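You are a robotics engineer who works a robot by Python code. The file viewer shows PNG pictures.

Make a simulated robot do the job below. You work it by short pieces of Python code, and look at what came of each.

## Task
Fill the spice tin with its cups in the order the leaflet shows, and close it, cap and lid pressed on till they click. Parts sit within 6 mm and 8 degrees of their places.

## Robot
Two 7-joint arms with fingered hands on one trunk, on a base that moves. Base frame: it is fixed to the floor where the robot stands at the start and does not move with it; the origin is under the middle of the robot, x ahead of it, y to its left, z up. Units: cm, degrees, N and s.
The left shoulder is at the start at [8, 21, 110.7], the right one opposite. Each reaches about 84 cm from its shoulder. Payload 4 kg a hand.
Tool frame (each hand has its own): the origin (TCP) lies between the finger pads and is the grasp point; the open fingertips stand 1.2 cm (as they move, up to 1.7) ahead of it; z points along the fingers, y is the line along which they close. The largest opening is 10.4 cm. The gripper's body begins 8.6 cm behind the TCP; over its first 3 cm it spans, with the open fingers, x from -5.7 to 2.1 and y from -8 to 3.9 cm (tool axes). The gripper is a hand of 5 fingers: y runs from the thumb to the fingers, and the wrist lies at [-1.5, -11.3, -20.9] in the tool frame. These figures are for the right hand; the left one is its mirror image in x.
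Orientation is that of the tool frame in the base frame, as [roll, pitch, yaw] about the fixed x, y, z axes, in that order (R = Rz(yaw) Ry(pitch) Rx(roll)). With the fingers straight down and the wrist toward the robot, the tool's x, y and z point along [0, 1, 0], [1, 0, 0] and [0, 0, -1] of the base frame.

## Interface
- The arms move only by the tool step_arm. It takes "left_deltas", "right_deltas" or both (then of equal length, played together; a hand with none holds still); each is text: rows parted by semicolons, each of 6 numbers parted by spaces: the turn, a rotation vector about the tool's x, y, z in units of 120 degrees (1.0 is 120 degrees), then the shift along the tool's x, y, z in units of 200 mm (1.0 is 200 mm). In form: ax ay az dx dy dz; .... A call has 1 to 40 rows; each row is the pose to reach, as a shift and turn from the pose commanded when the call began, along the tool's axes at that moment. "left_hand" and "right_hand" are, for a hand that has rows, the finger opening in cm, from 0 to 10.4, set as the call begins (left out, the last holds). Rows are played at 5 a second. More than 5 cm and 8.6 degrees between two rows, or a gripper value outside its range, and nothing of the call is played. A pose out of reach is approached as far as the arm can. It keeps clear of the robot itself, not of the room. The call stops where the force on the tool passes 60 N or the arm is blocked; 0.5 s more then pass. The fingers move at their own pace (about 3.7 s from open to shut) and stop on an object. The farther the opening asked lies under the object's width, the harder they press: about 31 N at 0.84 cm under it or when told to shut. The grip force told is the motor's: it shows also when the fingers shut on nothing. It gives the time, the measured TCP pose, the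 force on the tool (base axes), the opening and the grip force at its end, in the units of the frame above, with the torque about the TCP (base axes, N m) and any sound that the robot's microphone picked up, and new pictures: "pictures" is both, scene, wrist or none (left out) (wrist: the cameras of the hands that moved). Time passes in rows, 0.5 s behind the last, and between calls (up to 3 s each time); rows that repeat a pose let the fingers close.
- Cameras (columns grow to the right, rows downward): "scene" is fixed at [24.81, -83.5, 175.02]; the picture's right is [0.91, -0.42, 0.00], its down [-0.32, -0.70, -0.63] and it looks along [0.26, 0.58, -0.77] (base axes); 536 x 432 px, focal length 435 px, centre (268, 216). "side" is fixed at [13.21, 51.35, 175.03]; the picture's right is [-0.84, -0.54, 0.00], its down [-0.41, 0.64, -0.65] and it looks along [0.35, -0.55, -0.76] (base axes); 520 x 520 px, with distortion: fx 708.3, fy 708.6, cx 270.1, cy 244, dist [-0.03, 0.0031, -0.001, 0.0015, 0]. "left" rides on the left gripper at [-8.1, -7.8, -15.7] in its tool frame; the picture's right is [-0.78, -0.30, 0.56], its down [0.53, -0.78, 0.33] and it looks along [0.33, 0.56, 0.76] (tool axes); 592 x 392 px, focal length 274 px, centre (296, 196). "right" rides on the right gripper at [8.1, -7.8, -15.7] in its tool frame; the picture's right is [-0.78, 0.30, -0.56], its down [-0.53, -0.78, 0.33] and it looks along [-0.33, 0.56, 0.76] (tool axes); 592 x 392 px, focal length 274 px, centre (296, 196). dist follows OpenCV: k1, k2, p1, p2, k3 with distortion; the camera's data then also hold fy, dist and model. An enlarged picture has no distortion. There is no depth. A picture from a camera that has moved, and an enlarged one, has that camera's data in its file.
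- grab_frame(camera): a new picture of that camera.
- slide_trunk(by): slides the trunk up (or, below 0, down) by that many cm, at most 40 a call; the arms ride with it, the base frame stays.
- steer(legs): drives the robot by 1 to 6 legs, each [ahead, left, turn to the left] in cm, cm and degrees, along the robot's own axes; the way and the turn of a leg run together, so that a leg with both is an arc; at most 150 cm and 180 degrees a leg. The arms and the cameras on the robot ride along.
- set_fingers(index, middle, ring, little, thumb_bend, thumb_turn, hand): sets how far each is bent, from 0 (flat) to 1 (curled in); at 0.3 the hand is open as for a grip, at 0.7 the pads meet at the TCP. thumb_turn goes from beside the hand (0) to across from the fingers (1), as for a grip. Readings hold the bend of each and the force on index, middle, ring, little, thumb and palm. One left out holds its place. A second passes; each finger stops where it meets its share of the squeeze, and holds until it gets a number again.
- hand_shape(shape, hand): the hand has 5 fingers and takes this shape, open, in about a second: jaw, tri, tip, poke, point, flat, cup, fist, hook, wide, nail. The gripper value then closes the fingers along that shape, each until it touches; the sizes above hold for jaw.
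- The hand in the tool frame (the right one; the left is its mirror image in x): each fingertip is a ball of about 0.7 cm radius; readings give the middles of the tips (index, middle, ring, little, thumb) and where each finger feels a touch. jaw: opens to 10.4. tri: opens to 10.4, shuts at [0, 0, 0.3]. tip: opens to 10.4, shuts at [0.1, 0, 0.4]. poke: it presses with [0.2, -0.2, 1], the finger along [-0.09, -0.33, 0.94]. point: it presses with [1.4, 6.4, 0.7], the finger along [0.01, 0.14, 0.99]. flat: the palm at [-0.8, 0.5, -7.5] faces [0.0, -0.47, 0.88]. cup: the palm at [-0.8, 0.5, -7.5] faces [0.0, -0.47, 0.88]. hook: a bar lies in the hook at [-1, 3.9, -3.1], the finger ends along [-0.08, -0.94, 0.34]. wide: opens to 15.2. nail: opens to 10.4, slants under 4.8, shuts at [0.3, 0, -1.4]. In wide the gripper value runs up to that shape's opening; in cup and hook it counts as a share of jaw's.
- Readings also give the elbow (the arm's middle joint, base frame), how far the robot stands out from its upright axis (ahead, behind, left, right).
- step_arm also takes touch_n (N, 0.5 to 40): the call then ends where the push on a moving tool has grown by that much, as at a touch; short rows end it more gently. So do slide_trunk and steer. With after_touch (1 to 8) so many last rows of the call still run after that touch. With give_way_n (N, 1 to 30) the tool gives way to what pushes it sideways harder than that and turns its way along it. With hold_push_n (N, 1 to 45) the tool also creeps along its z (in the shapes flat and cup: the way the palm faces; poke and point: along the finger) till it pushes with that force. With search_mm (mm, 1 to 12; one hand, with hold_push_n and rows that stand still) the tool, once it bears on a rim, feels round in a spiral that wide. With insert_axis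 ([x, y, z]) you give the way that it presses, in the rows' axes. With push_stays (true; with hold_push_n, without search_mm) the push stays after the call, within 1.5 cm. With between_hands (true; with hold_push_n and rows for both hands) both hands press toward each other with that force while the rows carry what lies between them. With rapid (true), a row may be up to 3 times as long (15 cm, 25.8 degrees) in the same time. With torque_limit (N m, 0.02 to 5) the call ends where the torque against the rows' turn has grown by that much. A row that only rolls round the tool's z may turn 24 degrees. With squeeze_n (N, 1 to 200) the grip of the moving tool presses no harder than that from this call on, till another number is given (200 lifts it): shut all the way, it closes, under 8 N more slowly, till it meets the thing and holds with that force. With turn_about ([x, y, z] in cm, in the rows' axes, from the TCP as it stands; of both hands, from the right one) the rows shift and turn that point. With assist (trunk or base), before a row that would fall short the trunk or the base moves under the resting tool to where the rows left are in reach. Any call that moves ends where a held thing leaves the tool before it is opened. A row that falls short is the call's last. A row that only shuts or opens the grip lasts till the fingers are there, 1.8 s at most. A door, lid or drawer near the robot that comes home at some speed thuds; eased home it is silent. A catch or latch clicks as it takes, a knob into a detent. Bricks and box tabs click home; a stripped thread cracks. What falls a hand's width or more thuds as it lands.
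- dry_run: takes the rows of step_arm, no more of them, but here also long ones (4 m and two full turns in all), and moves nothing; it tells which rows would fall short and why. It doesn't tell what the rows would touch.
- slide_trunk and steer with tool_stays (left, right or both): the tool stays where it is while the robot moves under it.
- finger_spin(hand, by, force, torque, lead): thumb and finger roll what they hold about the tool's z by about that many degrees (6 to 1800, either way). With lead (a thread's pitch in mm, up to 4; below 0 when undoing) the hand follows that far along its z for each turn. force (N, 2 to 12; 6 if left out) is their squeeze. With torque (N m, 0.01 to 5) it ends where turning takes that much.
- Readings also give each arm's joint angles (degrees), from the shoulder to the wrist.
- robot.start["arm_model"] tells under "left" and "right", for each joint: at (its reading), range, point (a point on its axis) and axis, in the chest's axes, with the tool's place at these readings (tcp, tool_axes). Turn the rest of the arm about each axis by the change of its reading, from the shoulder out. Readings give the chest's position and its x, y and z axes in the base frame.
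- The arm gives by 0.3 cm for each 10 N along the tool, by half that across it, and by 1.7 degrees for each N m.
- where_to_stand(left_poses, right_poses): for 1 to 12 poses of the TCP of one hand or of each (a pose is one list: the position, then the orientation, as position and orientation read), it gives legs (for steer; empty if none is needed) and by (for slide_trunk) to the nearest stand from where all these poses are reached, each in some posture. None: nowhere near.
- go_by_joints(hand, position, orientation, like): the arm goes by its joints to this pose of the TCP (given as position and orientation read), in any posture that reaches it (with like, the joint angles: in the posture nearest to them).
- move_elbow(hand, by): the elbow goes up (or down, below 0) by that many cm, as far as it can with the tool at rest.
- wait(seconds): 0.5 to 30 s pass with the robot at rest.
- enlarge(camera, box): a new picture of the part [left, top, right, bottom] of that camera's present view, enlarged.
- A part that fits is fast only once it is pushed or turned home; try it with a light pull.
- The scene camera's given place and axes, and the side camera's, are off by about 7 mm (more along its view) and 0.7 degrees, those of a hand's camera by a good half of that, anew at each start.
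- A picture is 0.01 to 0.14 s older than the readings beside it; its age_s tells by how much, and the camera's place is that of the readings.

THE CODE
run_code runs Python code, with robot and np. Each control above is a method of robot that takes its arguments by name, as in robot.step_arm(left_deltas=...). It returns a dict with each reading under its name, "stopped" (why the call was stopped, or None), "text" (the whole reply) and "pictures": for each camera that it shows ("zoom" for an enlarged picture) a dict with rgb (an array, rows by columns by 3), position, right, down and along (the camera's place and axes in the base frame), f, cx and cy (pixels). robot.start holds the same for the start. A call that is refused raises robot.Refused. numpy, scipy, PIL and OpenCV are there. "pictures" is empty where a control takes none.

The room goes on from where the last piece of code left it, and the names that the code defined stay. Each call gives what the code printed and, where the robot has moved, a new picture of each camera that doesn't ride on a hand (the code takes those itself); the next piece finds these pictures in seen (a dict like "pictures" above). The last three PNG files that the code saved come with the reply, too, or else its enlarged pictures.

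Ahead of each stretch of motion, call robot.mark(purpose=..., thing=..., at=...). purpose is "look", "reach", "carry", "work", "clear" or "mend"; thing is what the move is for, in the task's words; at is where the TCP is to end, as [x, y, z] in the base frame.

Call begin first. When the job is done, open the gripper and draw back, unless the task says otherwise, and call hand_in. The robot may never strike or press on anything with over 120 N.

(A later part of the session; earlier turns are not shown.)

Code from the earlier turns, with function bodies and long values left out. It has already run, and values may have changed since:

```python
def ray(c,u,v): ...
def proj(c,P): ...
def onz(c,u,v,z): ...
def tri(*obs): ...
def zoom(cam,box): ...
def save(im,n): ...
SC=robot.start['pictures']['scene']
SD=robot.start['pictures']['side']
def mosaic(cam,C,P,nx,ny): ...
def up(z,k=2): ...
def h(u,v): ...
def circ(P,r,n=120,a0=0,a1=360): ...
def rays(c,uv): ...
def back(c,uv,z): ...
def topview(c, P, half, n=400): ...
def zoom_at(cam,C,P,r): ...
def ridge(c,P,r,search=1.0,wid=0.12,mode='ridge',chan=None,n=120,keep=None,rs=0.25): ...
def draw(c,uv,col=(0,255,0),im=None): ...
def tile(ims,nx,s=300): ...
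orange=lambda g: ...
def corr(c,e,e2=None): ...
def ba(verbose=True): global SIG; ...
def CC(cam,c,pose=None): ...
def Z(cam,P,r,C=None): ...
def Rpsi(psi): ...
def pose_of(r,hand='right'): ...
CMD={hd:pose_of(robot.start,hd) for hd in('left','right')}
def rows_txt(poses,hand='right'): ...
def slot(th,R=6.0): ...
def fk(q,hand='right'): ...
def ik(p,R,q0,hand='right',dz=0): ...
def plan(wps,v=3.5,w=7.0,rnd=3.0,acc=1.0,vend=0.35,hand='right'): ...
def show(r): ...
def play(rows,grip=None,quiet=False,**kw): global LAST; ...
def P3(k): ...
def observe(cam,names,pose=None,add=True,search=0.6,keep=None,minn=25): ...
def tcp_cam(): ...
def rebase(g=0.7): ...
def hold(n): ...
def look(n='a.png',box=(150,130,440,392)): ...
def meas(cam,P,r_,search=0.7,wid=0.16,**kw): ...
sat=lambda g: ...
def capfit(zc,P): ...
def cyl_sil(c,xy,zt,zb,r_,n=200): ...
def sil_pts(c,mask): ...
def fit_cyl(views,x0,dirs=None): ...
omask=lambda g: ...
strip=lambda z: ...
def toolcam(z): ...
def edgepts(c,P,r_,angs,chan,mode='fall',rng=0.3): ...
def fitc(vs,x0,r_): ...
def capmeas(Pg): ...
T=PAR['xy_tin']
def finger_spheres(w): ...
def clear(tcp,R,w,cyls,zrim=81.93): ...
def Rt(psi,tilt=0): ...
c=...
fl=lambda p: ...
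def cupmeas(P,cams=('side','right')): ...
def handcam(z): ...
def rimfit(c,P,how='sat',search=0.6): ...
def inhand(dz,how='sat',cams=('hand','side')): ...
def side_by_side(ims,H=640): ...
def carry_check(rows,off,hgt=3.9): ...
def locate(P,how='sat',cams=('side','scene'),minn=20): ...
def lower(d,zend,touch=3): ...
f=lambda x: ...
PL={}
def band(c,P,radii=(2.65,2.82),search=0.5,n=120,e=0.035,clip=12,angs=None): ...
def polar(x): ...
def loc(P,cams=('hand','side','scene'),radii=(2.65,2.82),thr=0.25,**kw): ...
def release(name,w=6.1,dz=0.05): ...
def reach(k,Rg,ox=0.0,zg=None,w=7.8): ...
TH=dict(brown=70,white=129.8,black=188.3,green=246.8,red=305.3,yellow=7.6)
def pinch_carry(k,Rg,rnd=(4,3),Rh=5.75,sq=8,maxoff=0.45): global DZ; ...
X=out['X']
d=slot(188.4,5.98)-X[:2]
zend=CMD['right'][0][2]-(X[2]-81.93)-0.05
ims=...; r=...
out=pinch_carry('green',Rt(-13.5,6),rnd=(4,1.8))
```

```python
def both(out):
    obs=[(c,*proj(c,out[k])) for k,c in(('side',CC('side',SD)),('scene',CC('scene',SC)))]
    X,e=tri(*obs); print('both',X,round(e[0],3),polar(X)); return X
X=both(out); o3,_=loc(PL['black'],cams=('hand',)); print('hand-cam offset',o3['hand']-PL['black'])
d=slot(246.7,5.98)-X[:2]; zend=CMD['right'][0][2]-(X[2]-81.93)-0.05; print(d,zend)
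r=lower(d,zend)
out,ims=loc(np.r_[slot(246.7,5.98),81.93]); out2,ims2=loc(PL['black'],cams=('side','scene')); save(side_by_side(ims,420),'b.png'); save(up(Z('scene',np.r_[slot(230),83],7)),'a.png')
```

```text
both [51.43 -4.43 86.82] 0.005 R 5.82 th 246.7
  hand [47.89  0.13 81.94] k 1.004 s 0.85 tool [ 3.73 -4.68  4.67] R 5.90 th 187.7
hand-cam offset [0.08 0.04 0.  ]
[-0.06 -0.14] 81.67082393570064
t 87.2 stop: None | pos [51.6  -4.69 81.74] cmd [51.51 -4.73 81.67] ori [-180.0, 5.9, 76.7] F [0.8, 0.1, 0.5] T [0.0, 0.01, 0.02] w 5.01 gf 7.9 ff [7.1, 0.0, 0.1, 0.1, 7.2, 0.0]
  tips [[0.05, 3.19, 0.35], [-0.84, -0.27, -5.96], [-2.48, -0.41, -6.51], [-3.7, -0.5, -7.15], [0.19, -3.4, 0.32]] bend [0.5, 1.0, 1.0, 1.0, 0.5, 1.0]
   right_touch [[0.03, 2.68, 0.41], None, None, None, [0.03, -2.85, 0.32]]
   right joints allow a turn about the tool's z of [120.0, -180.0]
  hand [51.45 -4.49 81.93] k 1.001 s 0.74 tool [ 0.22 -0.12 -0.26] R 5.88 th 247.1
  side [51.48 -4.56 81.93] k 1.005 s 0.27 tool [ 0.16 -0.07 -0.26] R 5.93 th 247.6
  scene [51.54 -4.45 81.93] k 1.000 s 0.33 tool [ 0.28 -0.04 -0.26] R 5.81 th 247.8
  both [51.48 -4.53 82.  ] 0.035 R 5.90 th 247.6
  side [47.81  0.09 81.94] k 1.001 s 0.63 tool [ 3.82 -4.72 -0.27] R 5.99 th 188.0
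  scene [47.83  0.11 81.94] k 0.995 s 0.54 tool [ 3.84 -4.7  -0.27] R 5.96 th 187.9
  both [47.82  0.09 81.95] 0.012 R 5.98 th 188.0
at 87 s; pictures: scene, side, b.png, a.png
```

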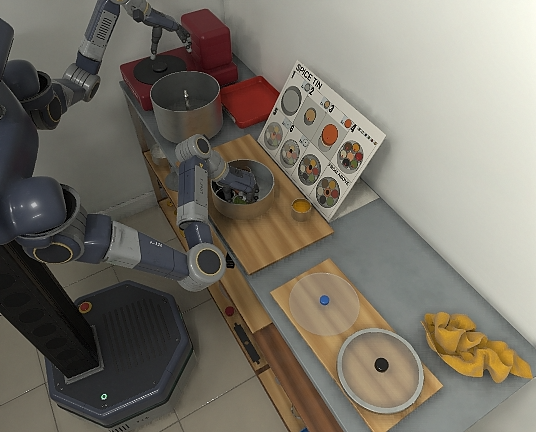

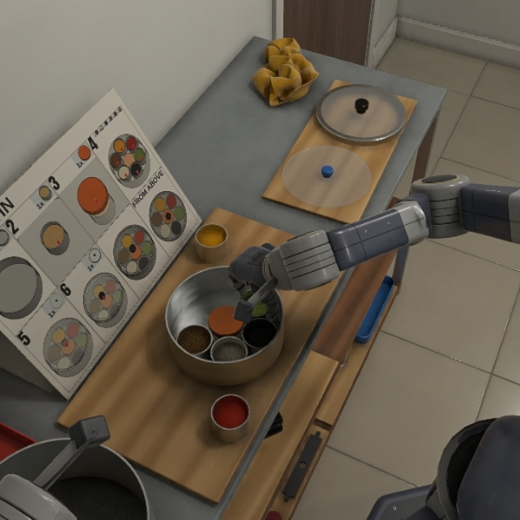

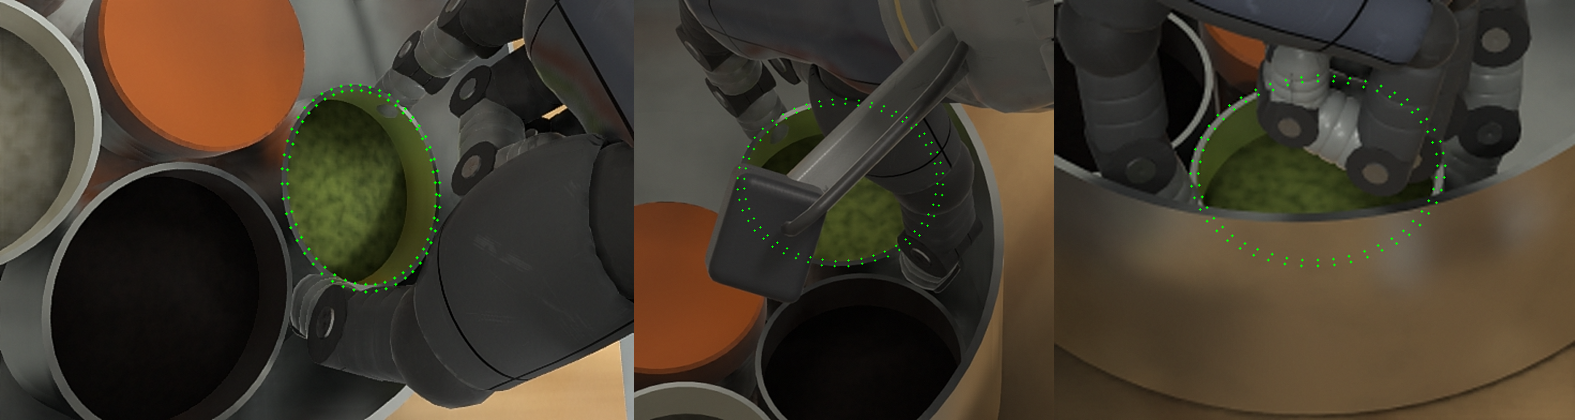

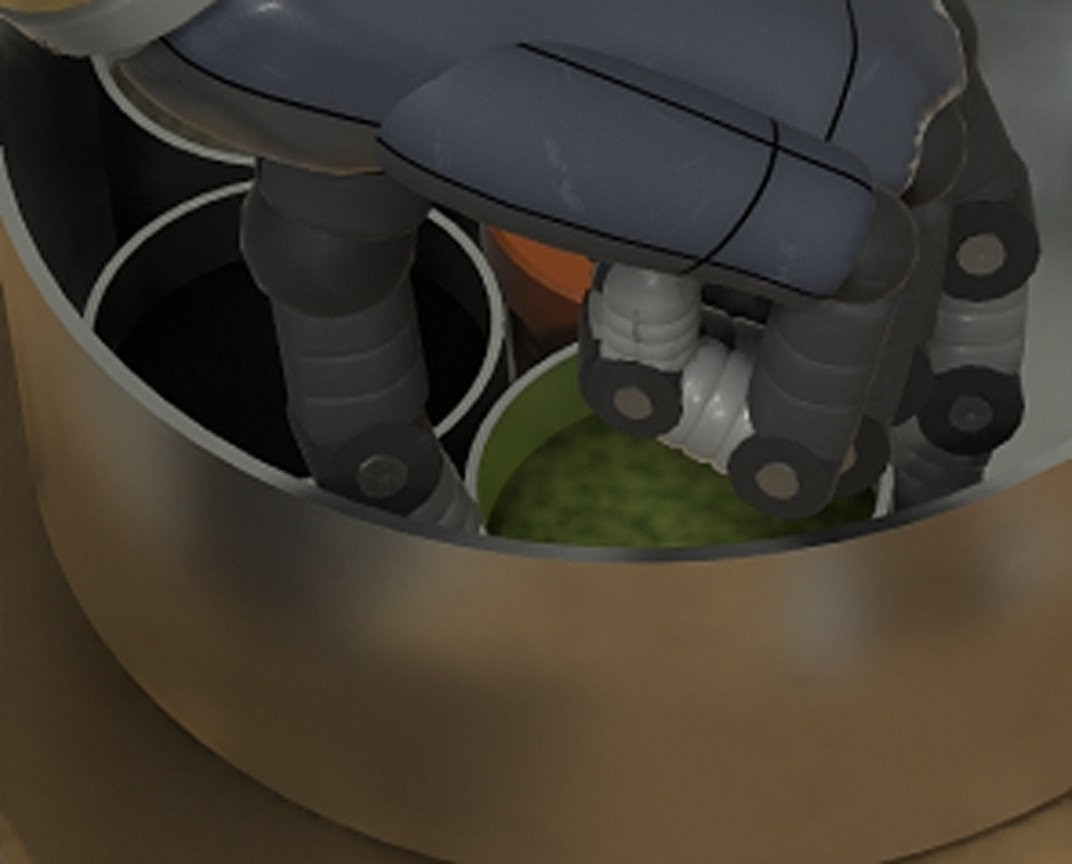

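```python
r=release('green spice cup',dz=0.09)
if max(r['right_finger forces'])<0.6:
    r=reach('red',Rt(44,6),ox=0.38,w=8.0)
    out,ims=loc(P3('red')[0]); save(side_by_side(ims,420),'a.png'); rebase(0)
    out,ims=loc(np.r_[slot(247.5,5.93),81.93],cams=('side','scene')); out2,ims2=loc(PL['black'],cams=('side','scene')); save(side_by_side(ims+ims2,350),'b.png')
```

```text
t 88.5 stop: None | pos [51.63 -4.67 81.57] cmd [51.51 -4.73 81.58] ori [-180.0, 5.9, 76.7] F [-0.3, 0.8, 0.2] T [0.05, -0.01, -0.01] w 6.23 gf 0.1 ff [0.0, 0.0, 0.0, 0.0, 0.0, 0.0]
  tips [[-0.02, 3.65, 0.44], [-0.81, -0.33, -4.95], [-2.5, -0.7, -6.04], [-3.67, -0.74, -6.66], [0.14, -3.93, 0.25]] bend [0.46, 0.95, 0.98, 0.99, 0.46, 1.0]
   right joints allow a turn about the tool's z of [120.0, -180.0]
  hand [44.18 13.65 81.54] k 1.007 s 0.88 tool [ 0.4  -0.03  2.75] R 15.92 th 126.9
t 93.0 stop: None | pos [44.43 13.24 81.23] cmd [44.47 13.42 81.28] ori [179.9, 6.1, 133.8] F [-0.8, -0.2, 0.3] T [-0.01, -0.02, 0.03] w 6.71 gf 0.1 ff [0.0, 0.1, 0.0, 0.1, 0.0, 0.0]
  tips [[0.02, 4.05, 0.37], [-0.89, -0.42, -4.71], [-2.45, -0.77, -5.51], [-3.54, -0.9, -6.17], [0.05, -4.1, 0.27]] bend [0.44, 0.93, 0.95, 0.96, 0.44, 1.0]
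   right joints allow a turn about the tool's z of [140.0, -130.0]
  hand [44.3  13.67 81.54] k 1.008 s 0.84 tool [ 0.3   0.05 -0.25] R 15.86 th 126.5
  side [44.19 13.57 81.54] k 0.999 s 0.64 tool [ 0.31 -0.1  -0.25] R 15.84 th 127.1
  scene [44.19 13.56 81.54] k 1.000 s 0.47 tool [ 0.29 -0.1  -0.25] R 15.83 th 127.1
  both [44.19 13.57 81.53] 0.004 R 15.84 th 127.1
reading [44.43 13.24 81.23] by cam [44.31 13.38 81.02] cmd [44.47 13.42 81.28]
  side [51.45 -4.52 81.93] k 1.001 s 0.92 tool [-17.75  -7.45  -0.65] R 5.91 th 247.2
  scene [51.44 -4.48 81.93] k 0.999 s 0.57 tool [-17.72  -7.43  -0.65] R 5.88 th 247.0
  both [51.43 -4.5  81.95] 0.003 R 5.90 th 247.0
  side [47.85  0.07 81.94] k 0.991 s 0.50 tool [-11.95  -6.84  -0.66] R 5.95 th 188.3
  scene [47.82  0.08 81.94] k 0.998 s 0.75 tool [-11.92  -6.86  -0.66] R 5.98 th 188.1
  both [47.83  0.08 81.95] 0.014 R 5.96 th 188.1
at 93 s; pictures: scene, side, a.png, b.png
```

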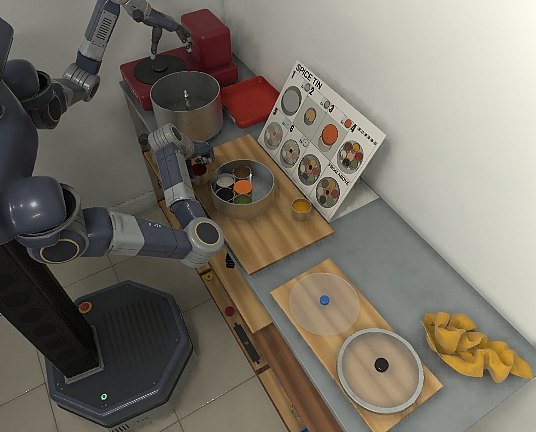

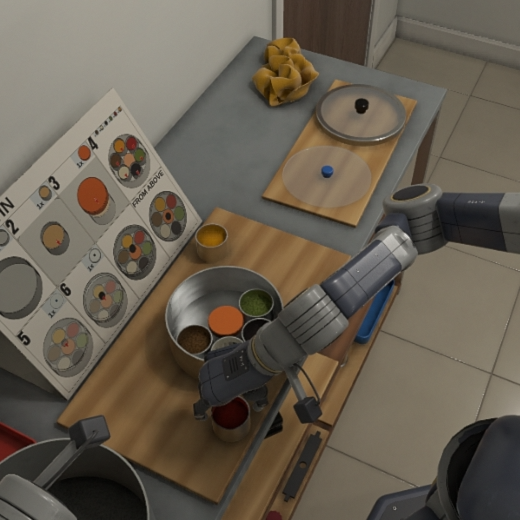

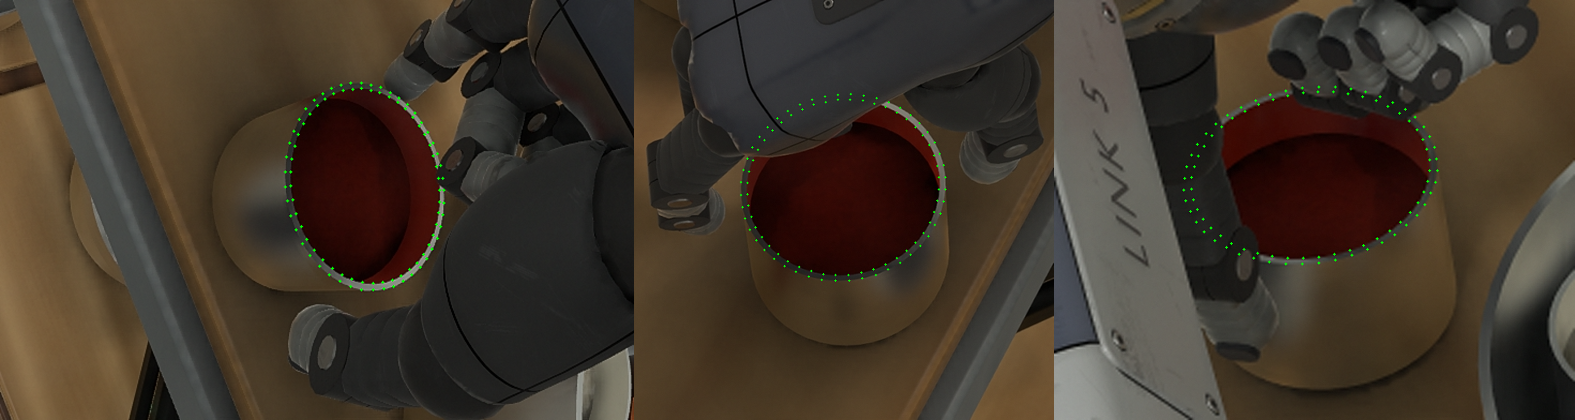

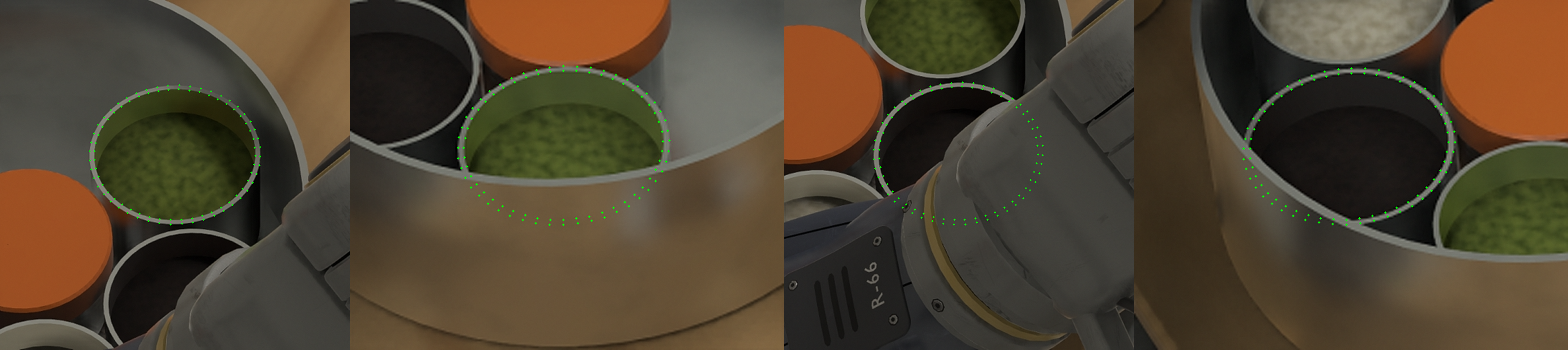

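```python
PL['green']=out['X']; TH['red']=305.4
CMD['right']=(CMD['right'][0]+[-0.07,-0.05,-0.08],CMD['right'][1])
out=pinch_carry('red',Rt(43.5,6),rnd=(3.5,3),maxoff=0.62)
o3,_=loc(PL['green'],cams=('hand',)); print('hand-cam offset',o3['hand']-PL['green'])
```

```text
t 94.5 stop: None | pos [44.39 13.26 81.25] cmd [44.4  13.37 81.2 ] ori [179.9, 6.1, 133.8] F [-0.7, -0.9, -0.5] T [0.01, -0.01, -0.02] w 5.0 gf 8.2 ff [7.2, 0.1, 0.0, 0.0, 7.3, 0.0]
  tips [[0.0, 3.12, 0.5], [-0.89, -0.45, -5.29], [-2.42, -0.65, -6.15], [-3.55, -0.77, -6.66], [0.06, -3.35, 0.3]] bend [0.5, 0.97, 0.99, 1.0, 0.5, 1.0]
   left_mean force [-0.09, 0.1, 0.09]
   right_mean force [0.03, 0.13, 0.01]
   right_touch [[0.14, 2.7, 0.38], None, None, None, [0.05, -2.81, 0.32]]
   right joints allow a turn about the tool's z of [140.0, -130.0]
  hand [44.01 13.6  81.62] k 0.997 s 0.81 tool [ 0.44 -0.12 -0.42] R 15.98 th 127.5
[ 0.4  -0.12 -0.46] 17 0.49
t 98.3 stop: None | pos [57.56 -3.96 86.68] cmd [57.46 -4.   86.53] ori [-180.0, 6.1, 133.8] F [0.1, 0.4, -1.0] T [0.04, 0.01, -0.02] w 4.98 gf 8.1 ff [8.0, 0.1, 0.1, 0.1, 7.9, 0.1]
  tips [[-0.01, 3.22, 0.39], [-0.93, -0.28, -5.78], [-2.51, -0.39, -6.53], [-3.73, -0.58, -7.06], [0.06, -3.35, 0.3]] bend [0.51, 1.0, 1.0, 1.0, 0.5, 1.0]
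   right_touch [[0.15, 2.66, 0.44], None, None, None, [0.1, -2.94, 0.34]]
   right joints allow a turn about the tool's z of [160.0, -100.0]
  hand [57.04 -3.8  86.95] k 1.004 s 0.76 tool [ 0.43 -0.17 -0.42] R 5.77 th 305.0
  side [57.11 -3.71 86.95] k 1.009 s 0.79 tool [ 0.45 -0.05 -0.42] R 5.73 th 306.0
  scene [57.15 -3.74 86.95] k 0.989 s 0.44 tool [ 0.4  -0.05 -0.42] R 5.78 th 306.2
  both [57.14 -3.73 86.92] 0.018 R 5.76 th 306.2
reading [57.56 -3.96 86.68] by cam [57.49 -4.02 86.52] cmd [57.46 -4.   86.53]
  hand [51.35 -4.54 81.95] k 1.000 s 0.88 tool [ 3.81 -4.8   4.58] R 5.96 th 246.4
hand-cam offset [-0.08 -0.04  0.  ]
at 98 s; pictures: scene, side, c.png, b.png
```

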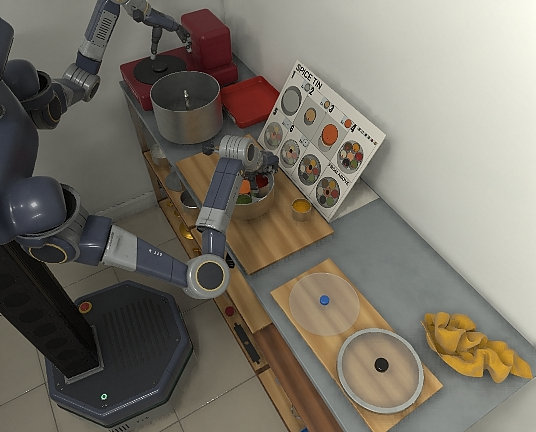

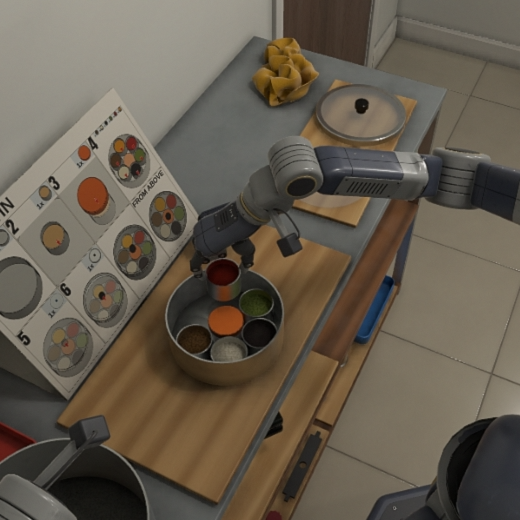

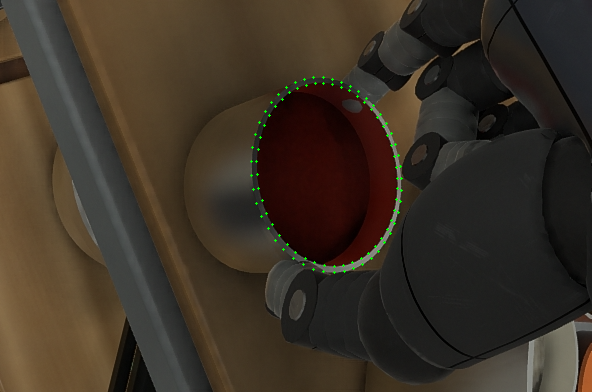

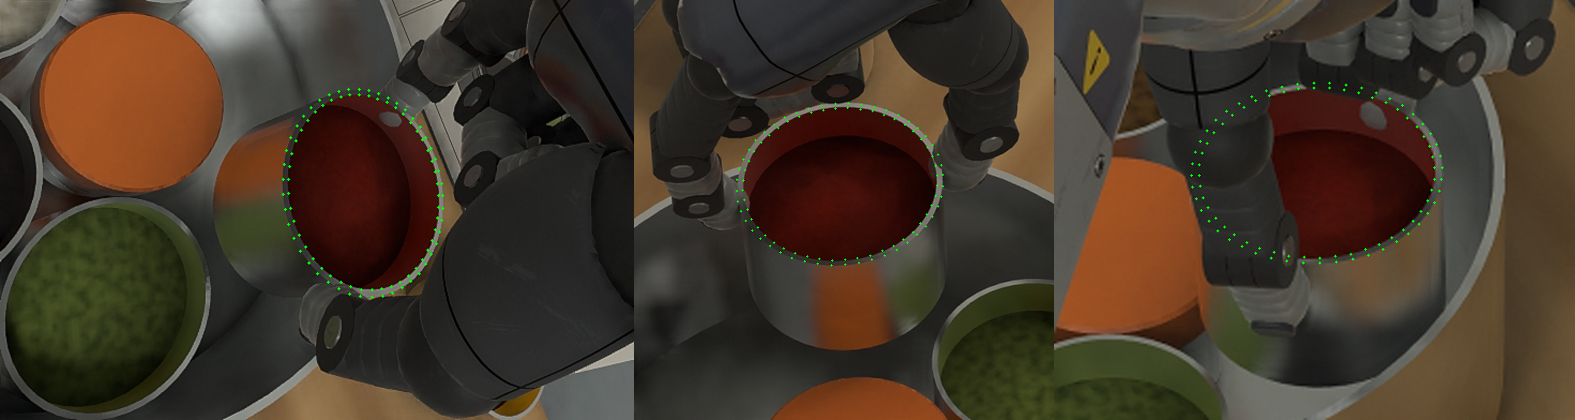

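```python
def lower2(X,target,Rn,touch=3,extra=0.07):
    p0,R0=CMD['right']; off=R0.inv().apply(X-p0); g=np.r_[target,81.93-extra]-Rn.apply(off); xy=g[:2]; zend=g[2]; zs_=[p0[2]-0.15]
    while zs_[-1]-zend>0.9: zs_.append(zs_[-1]-0.48)
    zs_+=list(zend+(zs_[-1]-zend)*np.array([.55,.25,.08,0]))
    r=play([(np.r_[xy,z],Rn) for z in zs_],touch_n=touch)
    if r['stopped']: CMD['right']=(np.r_[xy,max(zend,r['right_position'][2]+0.05)],Rn)
    return r
X=out['X']; p0,R0=CMD['right']; off=R0.inv().apply(X-p0)+[0,-0.08,0]; tg=slot(305.4,5.93); cy=[T]+[v[:2] for v in PL.values()]
res=[(min(c:=clear(np.r_[tg,81.93]-Rt(p_,6).apply(off),Rt(p_,6),6.1,cy)),p_,np.array(c)) for p_ in np.arange(38,47,.5)]; best=max(res,key=lambda t:t[0]); print(best)
r=lower2(X,tg,Rt(best[1],6))
out,ims=loc(np.r_[tg,81.93]); out2,ims2=loc(PL['green'],cams=('side','scene')); save(side_by_side(ims,420),'b.png'); save(up(Z('side',np.r_[slot(290),83],7)),'a.png')
```

```text
(np.float64(0.20295543806315952), np.float64(44.0), array([0.2 , 0.22]))
t 101.6 stop: None | pos [57.59 -4.32 81.48] cmd [57.49 -4.18 81.47] ori [-179.8, 6.0, 134.4] F [0.2, 0.0, -0.3] T [0.01, 0.01, 0.01] w 4.98 gf 8.1 ff [7.8, 0.0, 0.0, 0.1, 7.8, 0.0]
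  tips [[-0.01, 3.22, 0.39], [-0.93, -0.28, -5.78], [-2.51, -0.39, -6.53], [-3.73, -0.58, -7.06], [0.06, -3.35, 0.3]] bend [0.51, 1.0, 1.0, 1.0, 0.51, 1.0]
   right_touch [[0.14, 2.74, 0.35], None, None, None, [0.08, -2.9, 0.36]]
   right joints allow a turn about the tool's z of [160.0, -100.0]
  hand [57.04 -3.98 81.93] k 0.995 s 0.74 tool [ 0.45 -0.18 -0.46] R 5.92 th 304.0
  side [57.21 -3.96 81.93] k 0.999 s 0.77 tool [ 0.35 -0.05 -0.46] R 6.00 th 305.4
  scene [56.77 -3.46 81.93] k 1.008 s 0.25 tool [ 1.01 -0.02 -0.46] R 5.34 th 304.7
  both [56.83 -3.71 82.31] 0.181 R 5.57 th 303.7
  side [51.43 -4.5  81.95] k 1.002 s 0.84 tool [ 3.98 -4.59 -0.48] R 5.90 th 247.0
  scene [51.42 -4.48 81.95] k 0.999 s 0.32 tool [ 4.   -4.58 -0.48] R 5.88 th 246.8
  both [51.42 -4.49 81.97] 0.003 R 5.89 th 246.8
at 102 s; pictures: scene, side, b.png, a.png
```

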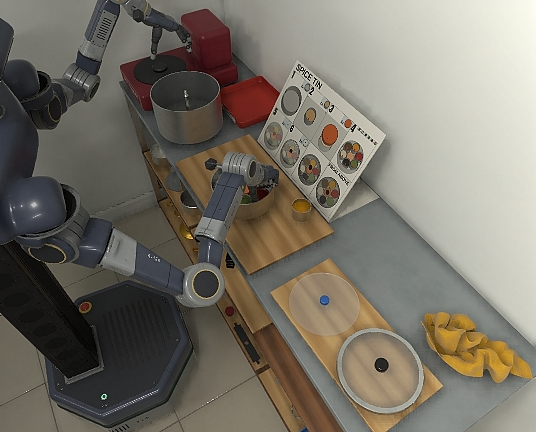

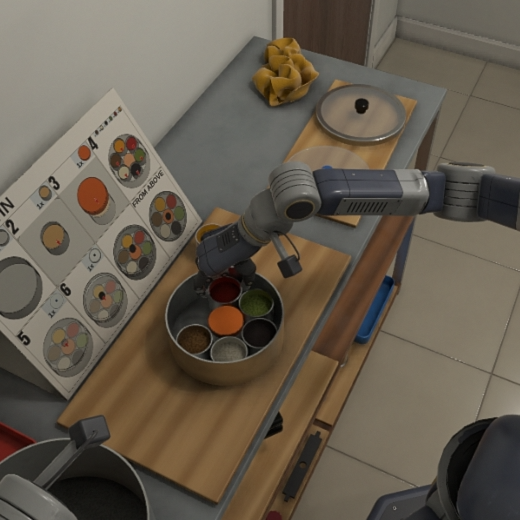

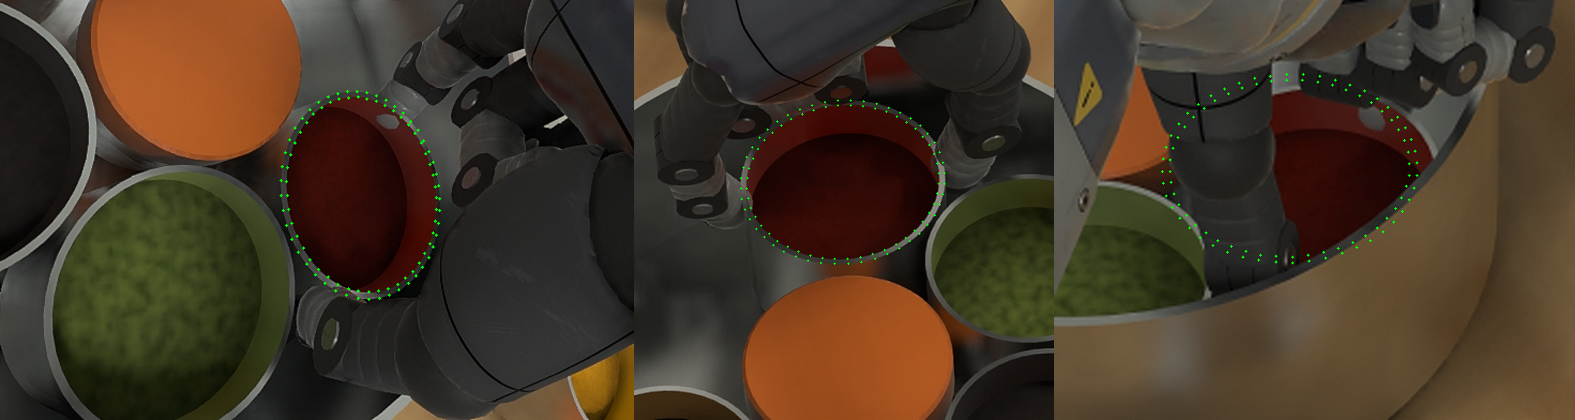

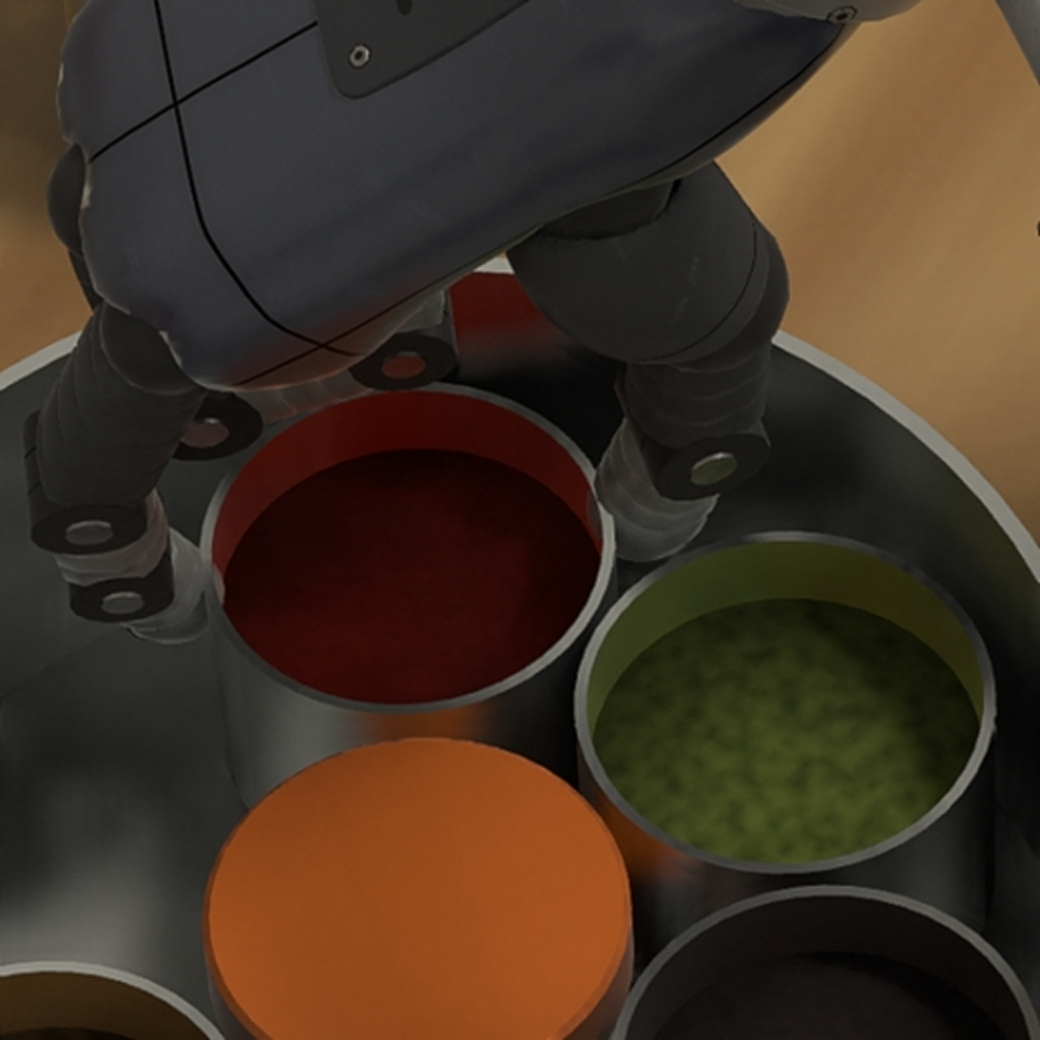

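```python
r=release('red spice cup',dz=0.03)
if max(r['right_finger forces'])<0.6:
    r=reach('yellow',Rt(55,6),ox=0.47,w=8.0)
    out,ims=loc(P3('yellow')[0]); save(side_by_side(ims,420),'a.png'); rebase(0)
    out,ims=loc(np.r_[slot(305.4,6.0),81.93],cams=('side','scene')); out2,ims2=loc(PL['green'],cams=('side','scene')); save(side_by_side(ims+ims2,350),'b.png')
```

```text
t 102.9 stop: None | pos [57.62 -4.15 81.41] cmd [57.49 -4.18 81.44] ori [-179.8, 6.0, 134.4] F [0.6, 0.5, 0.0] T [0.01, -0.01, -0.07] w 6.18 gf 0.0 ff [0.1, 0.0, 0.1, 0.0, 0.0, 0.0]
  tips [[0.03, 3.75, 0.39], [-0.85, -0.5, -4.86], [-2.46, -0.79, -5.89], [-3.72, -0.9, -6.55], [0.04, -3.79, 0.26]] bend [0.46, 0.95, 0.97, 0.98, 0.46, 1.0]
   right joints allow a turn about the tool's z of [160.0, -100.0]
  hand [ 66.26 -12.89  81.54] k 1.003 s 0.88 tool [ 0.33 -0.11  2.75] R 18.65 th 312.2
t 106.8 stop: None | pos [ 66.76 -13.04  81.4 ] cmd [ 66.63 -13.03  81.28] ori [-179.8, 6.1, 145.0] F [-0.9, 0.0, 0.2] T [0.03, -0.02, 0.01] w 6.78 gf 0.0 ff [0.0, 0.0, 0.0, 0.1, 0.0, 0.0]
  tips [[-0.05, 3.99, 0.37], [-0.9, -0.42, -4.72], [-2.5, -0.63, -5.5], [-3.58, -0.9, -6.21], [0.0, -4.09, 0.3]] bend [0.44, 0.93, 0.95, 0.96, 0.45, 1.0]
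   right joints allow a turn about the tool's z of [140.0, -40.0]
  hand [ 66.15 -12.9   81.54] k 1.000 s 0.83 tool [ 0.47 -0.16 -0.25] R 18.58 th 311.9
  side [ 66.19 -12.8   81.54] k 1.001 s 0.85 tool [ 0.49 -0.07 -0.25] R 18.53 th 312.2
  scene [ 66.17 -12.81  81.54] k 0.998 s 0.55 tool [ 0.5  -0.08 -0.25] R 18.53 th 312.2
  both [ 66.18 -12.8   81.53] 0.008 R 18.53 th 312.2
reading [ 66.76 -13.04  81.4 ] by cam [ 66.61 -13.    81.26] cmd [ 66.63 -13.03  81.28]
  side [57.2  -3.9  81.93] k 1.000 s 0.98 tool [12.96  2.07 -0.65] R 5.94 th 305.7
  scene [57.18 -3.89 81.93] k 0.999 s 0.46 tool [12.98  2.07 -0.65] R 5.92 th 305.6
  both [57.18 -3.89 81.94] 0.009 R 5.92 th 305.6
  side [51.43 -4.5  81.95] k 1.003 s 0.92 tool [17.34 -1.73 -0.67] R 5.90 th 246.9
  scene [51.44 -4.52 81.95] k 1.001 s 0.65 tool [17.32 -1.74 -0.67] R 5.91 th 247.1
  both [51.44 -4.51 81.94] 0.005 R 5.90 th 247.1
at 107 s; pictures: scene, side, a.png, b.png
```

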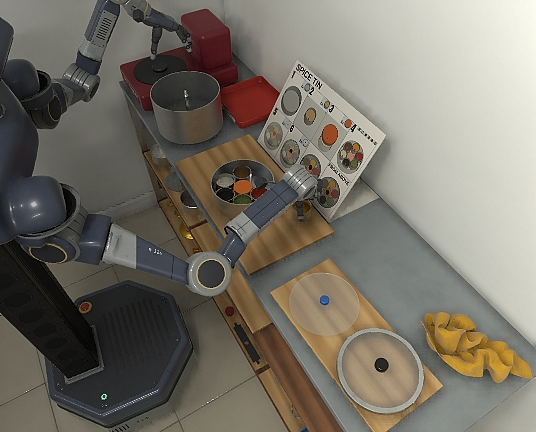

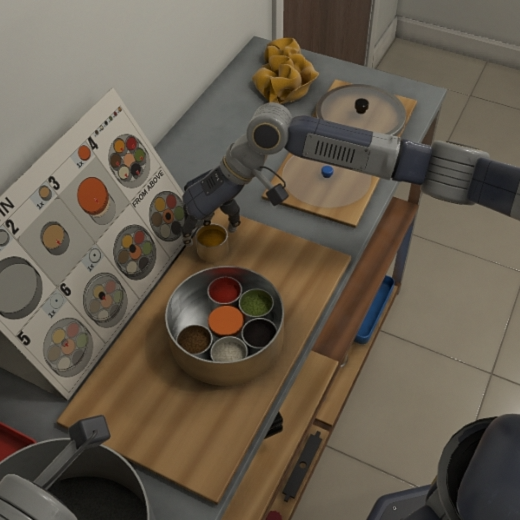

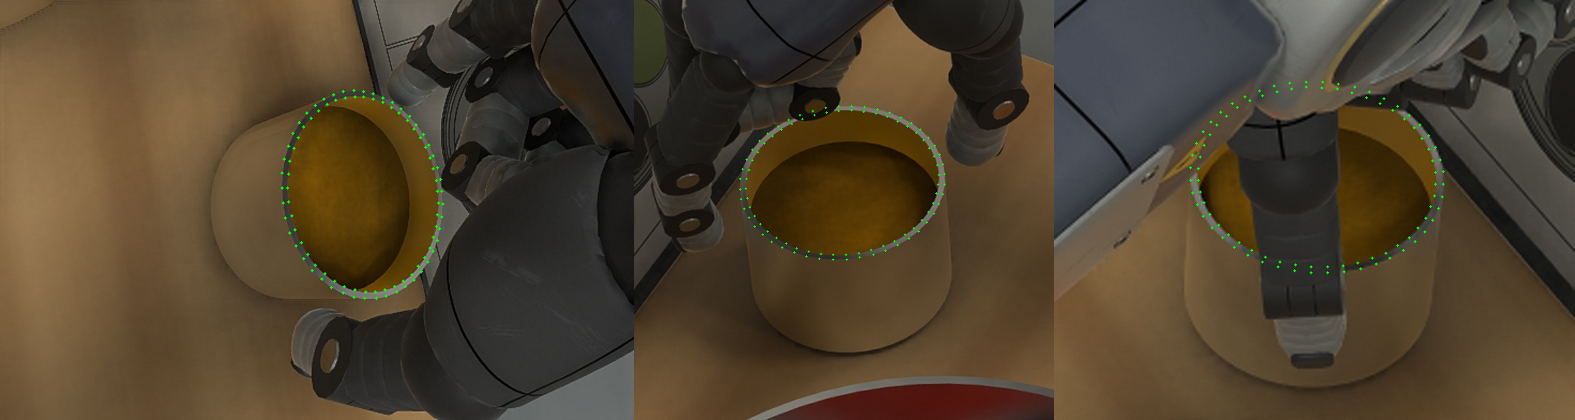

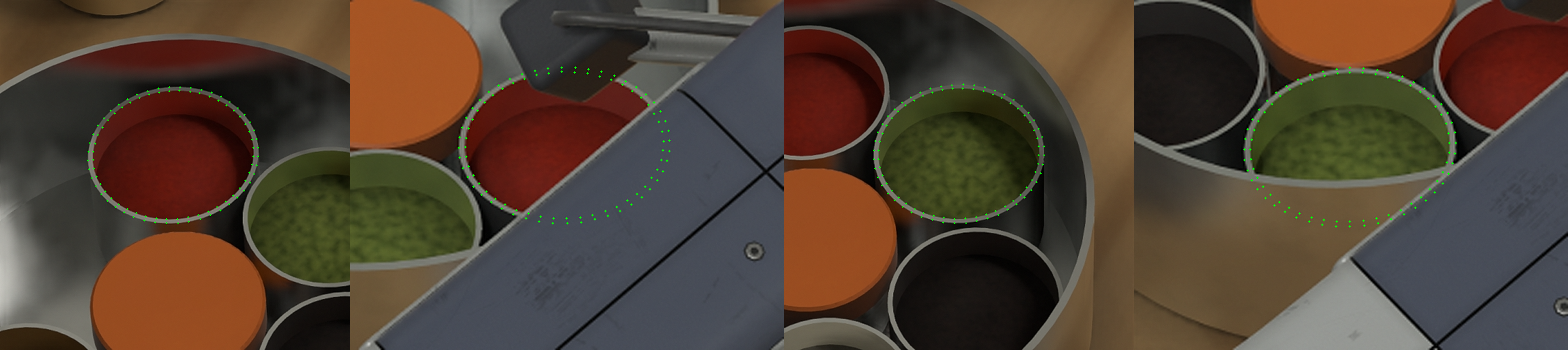

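```python
PL['red']=out['X']; TH['yellow']=7.8
out=pinch_carry('yellow',Rt(98.5,6),rnd=(3.5,1.8),maxoff=0.72)
for k in('red','brown'):
    o3,_=loc(PL[k],cams=('hand',)); print('hand-cam offset',o3['hand']-PL[k])
print(LAST['right_joint angles'])
```

```text
t 108.3 stop: None | pos [ 66.75 -13.03  81.43] cmd [ 66.63 -13.03  81.28] ori [-179.8, 6.1, 145.0] F [0.1, -0.6, -0.1] T [-0.02, 0.01, 0.01] w 5.06 gf 8.2 ff [7.7, 0.1, 0.0, 0.1, 7.6, 0.1]
  tips [[-0.02, 3.17, 0.39], [-0.89, -0.51, -5.26], [-2.51, -0.65, -5.99], [-3.61, -0.81, -6.54], [-0.07, -3.25, 0.34]] bend [0.5, 0.96, 0.98, 0.99, 0.5, 1.0]
   left_mean force [-0.18, -0.1, 0.03]
   right_mean force [0.26, 0.06, 0.26]
   right_touch [[0.07, 2.83, 0.36], None, None, None, [0.19, -2.87, 0.28]]
   right joints allow a turn about the tool's z of [140.0, -40.0]
  hand [ 66.09 -12.74  81.62] k 0.995 s 0.78 tool [ 0.61 -0.07 -0.34] R 18.42 th 312.1
[ 0.57 -0.07 -0.4 ] 15 0.49
t 111.7 stop: None | pos [60.09  2.04 86.66] cmd [60.02  1.86 86.61] ori [-179.8, 6.0, -171.6] F [-1.5, 0.3, -0.1] T [0.0, -0.03, 0.01] w 5.01 gf 8.5 ff [8.0, 0.0, 0.0, 0.0, 7.9, 0.0]
  tips [[0.0, 3.36, 0.39], [-0.87, -0.28, -5.91], [-2.48, -0.5, -6.6], [-3.68, -0.72, -7.1], [0.09, -3.29, 0.26]] bend [0.5, 1.0, 1.0, 1.0, 0.5, 1.0]
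   right_touch [[0.11, 2.77, 0.41], None, None, None, [0.17, -2.71, 0.31]]
   right joints allow a turn about the tool's z of [190.0, -30.0]
  hand [59.39  1.73 86.95] k 1.002 s 0.79 tool [ 0.64 -0.04 -0.34] R 5.71 th 8.1
  side [59.39  1.99 86.95] k 1.001 s 0.49 tool [ 0.61  0.22 -0.34] R 5.75 th 10.7
  scene [58.98  2.15 86.95] k 1.001 s 0.15 tool [ 0.99  0.44 -0.34] R 5.39 th 13.2
reading [60.09  2.04 86.66] by cam [59.87  2.   86.68] cmd [60.02  1.86 86.61]
  hand [57.19 -4.13 81.94] k 0.996 s 0.93 tool [ 3.69 -5.51  4.67] R 6.12 th 304.3
hand-cam offset [ 0.01 -0.24  0.  ]
  hand [55.76  6.21 81.94] k 0.996 s 0.84 tool [3.58 4.93 4.67] R 5.66 th 69.1
hand-cam offset [-0.   -0.28  0.  ]
[5.6, 73.5, -54.5, 44.5, 84.8, -81.6, -69.8]
at 112 s; pictures: scene, side, c.png, b.png
```

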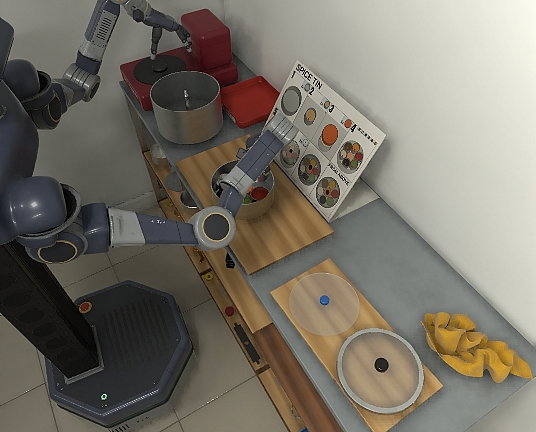

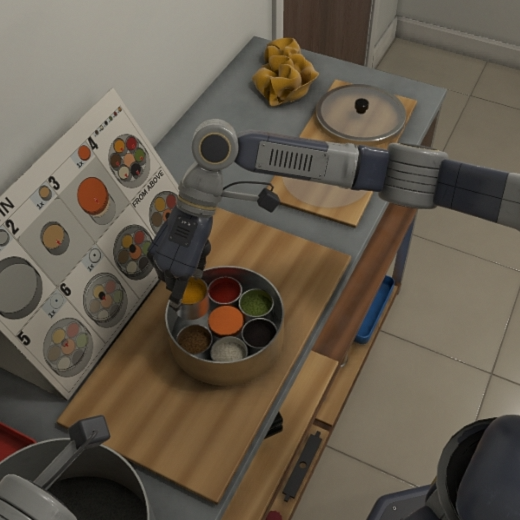

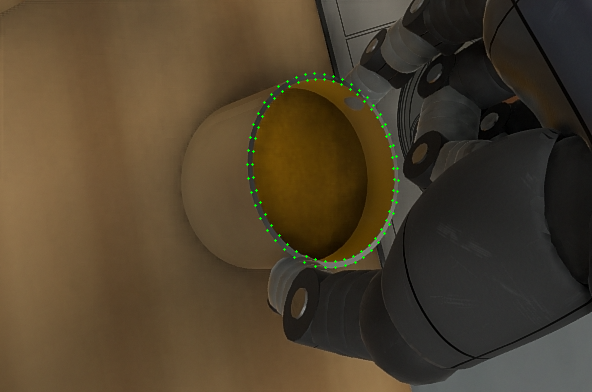

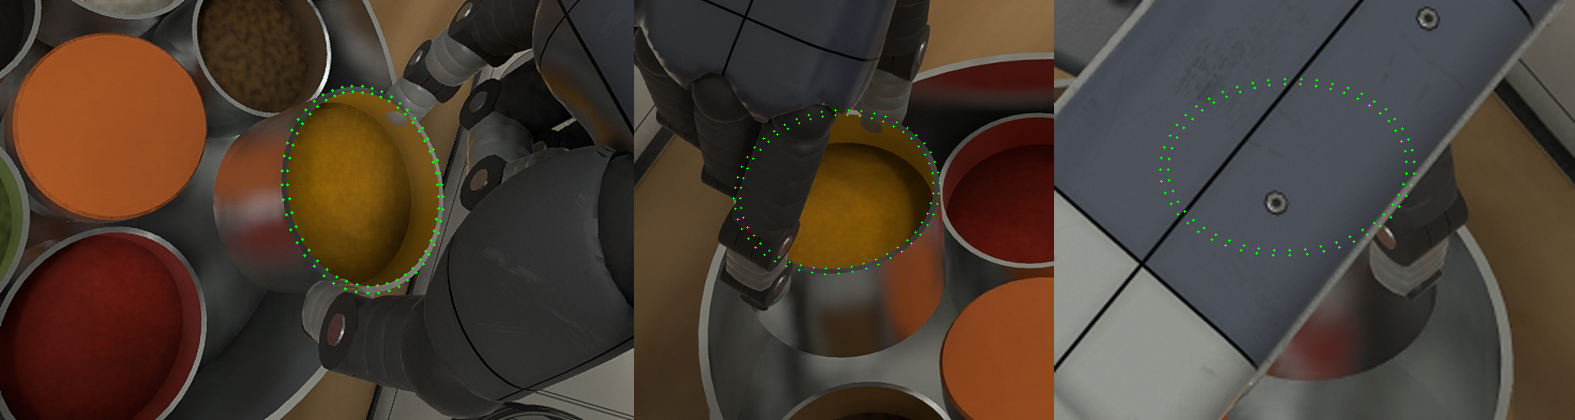

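```python
CMD['right']=(CMD['right'][0]+[0,0.24,0.02],CMD['right'][1])
X=np.array([59.39,1.99,86.97]); p0,R0=CMD['right']; off=R0.inv().apply(X-p0); tg=slot(7.8,5.93); cy=[T]+[v[:2] for v in PL.values()]
res=[(min(c:=clear(np.r_[tg,81.93]-Rt(p_,6).apply(off),Rt(p_,6),6.0,cy)),p_,np.array(c)) for p_ in np.arange(94,103,.5)]; best=max(res,key=lambda t:t[0]); print(best)
r=lower2(X,tg,Rt(best[1],6))
out,ims=loc(np.r_[tg,81.93],cams=('hand','side'))
for k in('red','brown'):
    o3,_=loc(PL[k],cams=('hand','side')); print(k,'offset',o3['hand']-PL[k],o3['side']-PL[k])
save(side_by_side(ims,560),'b.png')
```

```text
(np.float64(0.26938989580406947), np.float64(98.5), array([0.45, 0.27]))
t 114.9 stop: None | pos [60.31  1.7  81.67] cmd [60.24  1.84 81.52] ori [-179.9, 6.1, -171.6] F [1.2, 1.1, 0.8] T [-0.03, 0.0, 0.0] w 5.0 gf 8.2 ff [7.6, 0.0, 0.1, 0.1, 7.4, 0.0]
  tips [[0.0, 3.36, 0.39], [-0.87, -0.28, -5.91], [-2.48, -0.5, -6.6], [-3.68, -0.72, -7.1], [-0.1, -3.2, 0.32]] bend [0.5, 1.0, 1.0, 1.0, 0.51, 1.0]
   right_touch [[0.07, 2.91, 0.39], None, None, None, [0.09, -2.72, 0.28]]
   right joints allow a turn about the tool's z of [190.0, -20.0]
  hand [59.63  1.72 81.93] k 0.993 s 0.75 tool [ 0.62 -0.04 -0.41] R 5.95 th 7.6
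  side [59.66  1.65 81.93] k 1.001 s 0.49 tool [ 0.61 -0.11 -0.41] R 5.97 th 7.0
  hand [57.18 -3.79 81.94] k 0.991 s 0.88 tool [ 3.86 -5.12 -0.42] R 5.84 th 306.2
  side [57.19 -3.89 81.94] k 1.001 s 0.98 tool [ 3.87 -5.22 -0.42] R 5.93 th 305.7
red offset [0.  0.1 0. ] [0.01 0.   0.  ]
  hand [55.77  6.5  81.94] k 0.993 s 0.93 tool [ 3.73  5.27 -0.42] R 5.94 th 69.9
  side [55.76  6.49 81.94] k 1.001 s 0.68 tool [ 3.75  5.25 -0.42] R 5.92 th 70.0
brown offset [0.01 0.02 0.  ] [-0.  0.  0.]
at 115 s; pictures: scene, side, b.png
```

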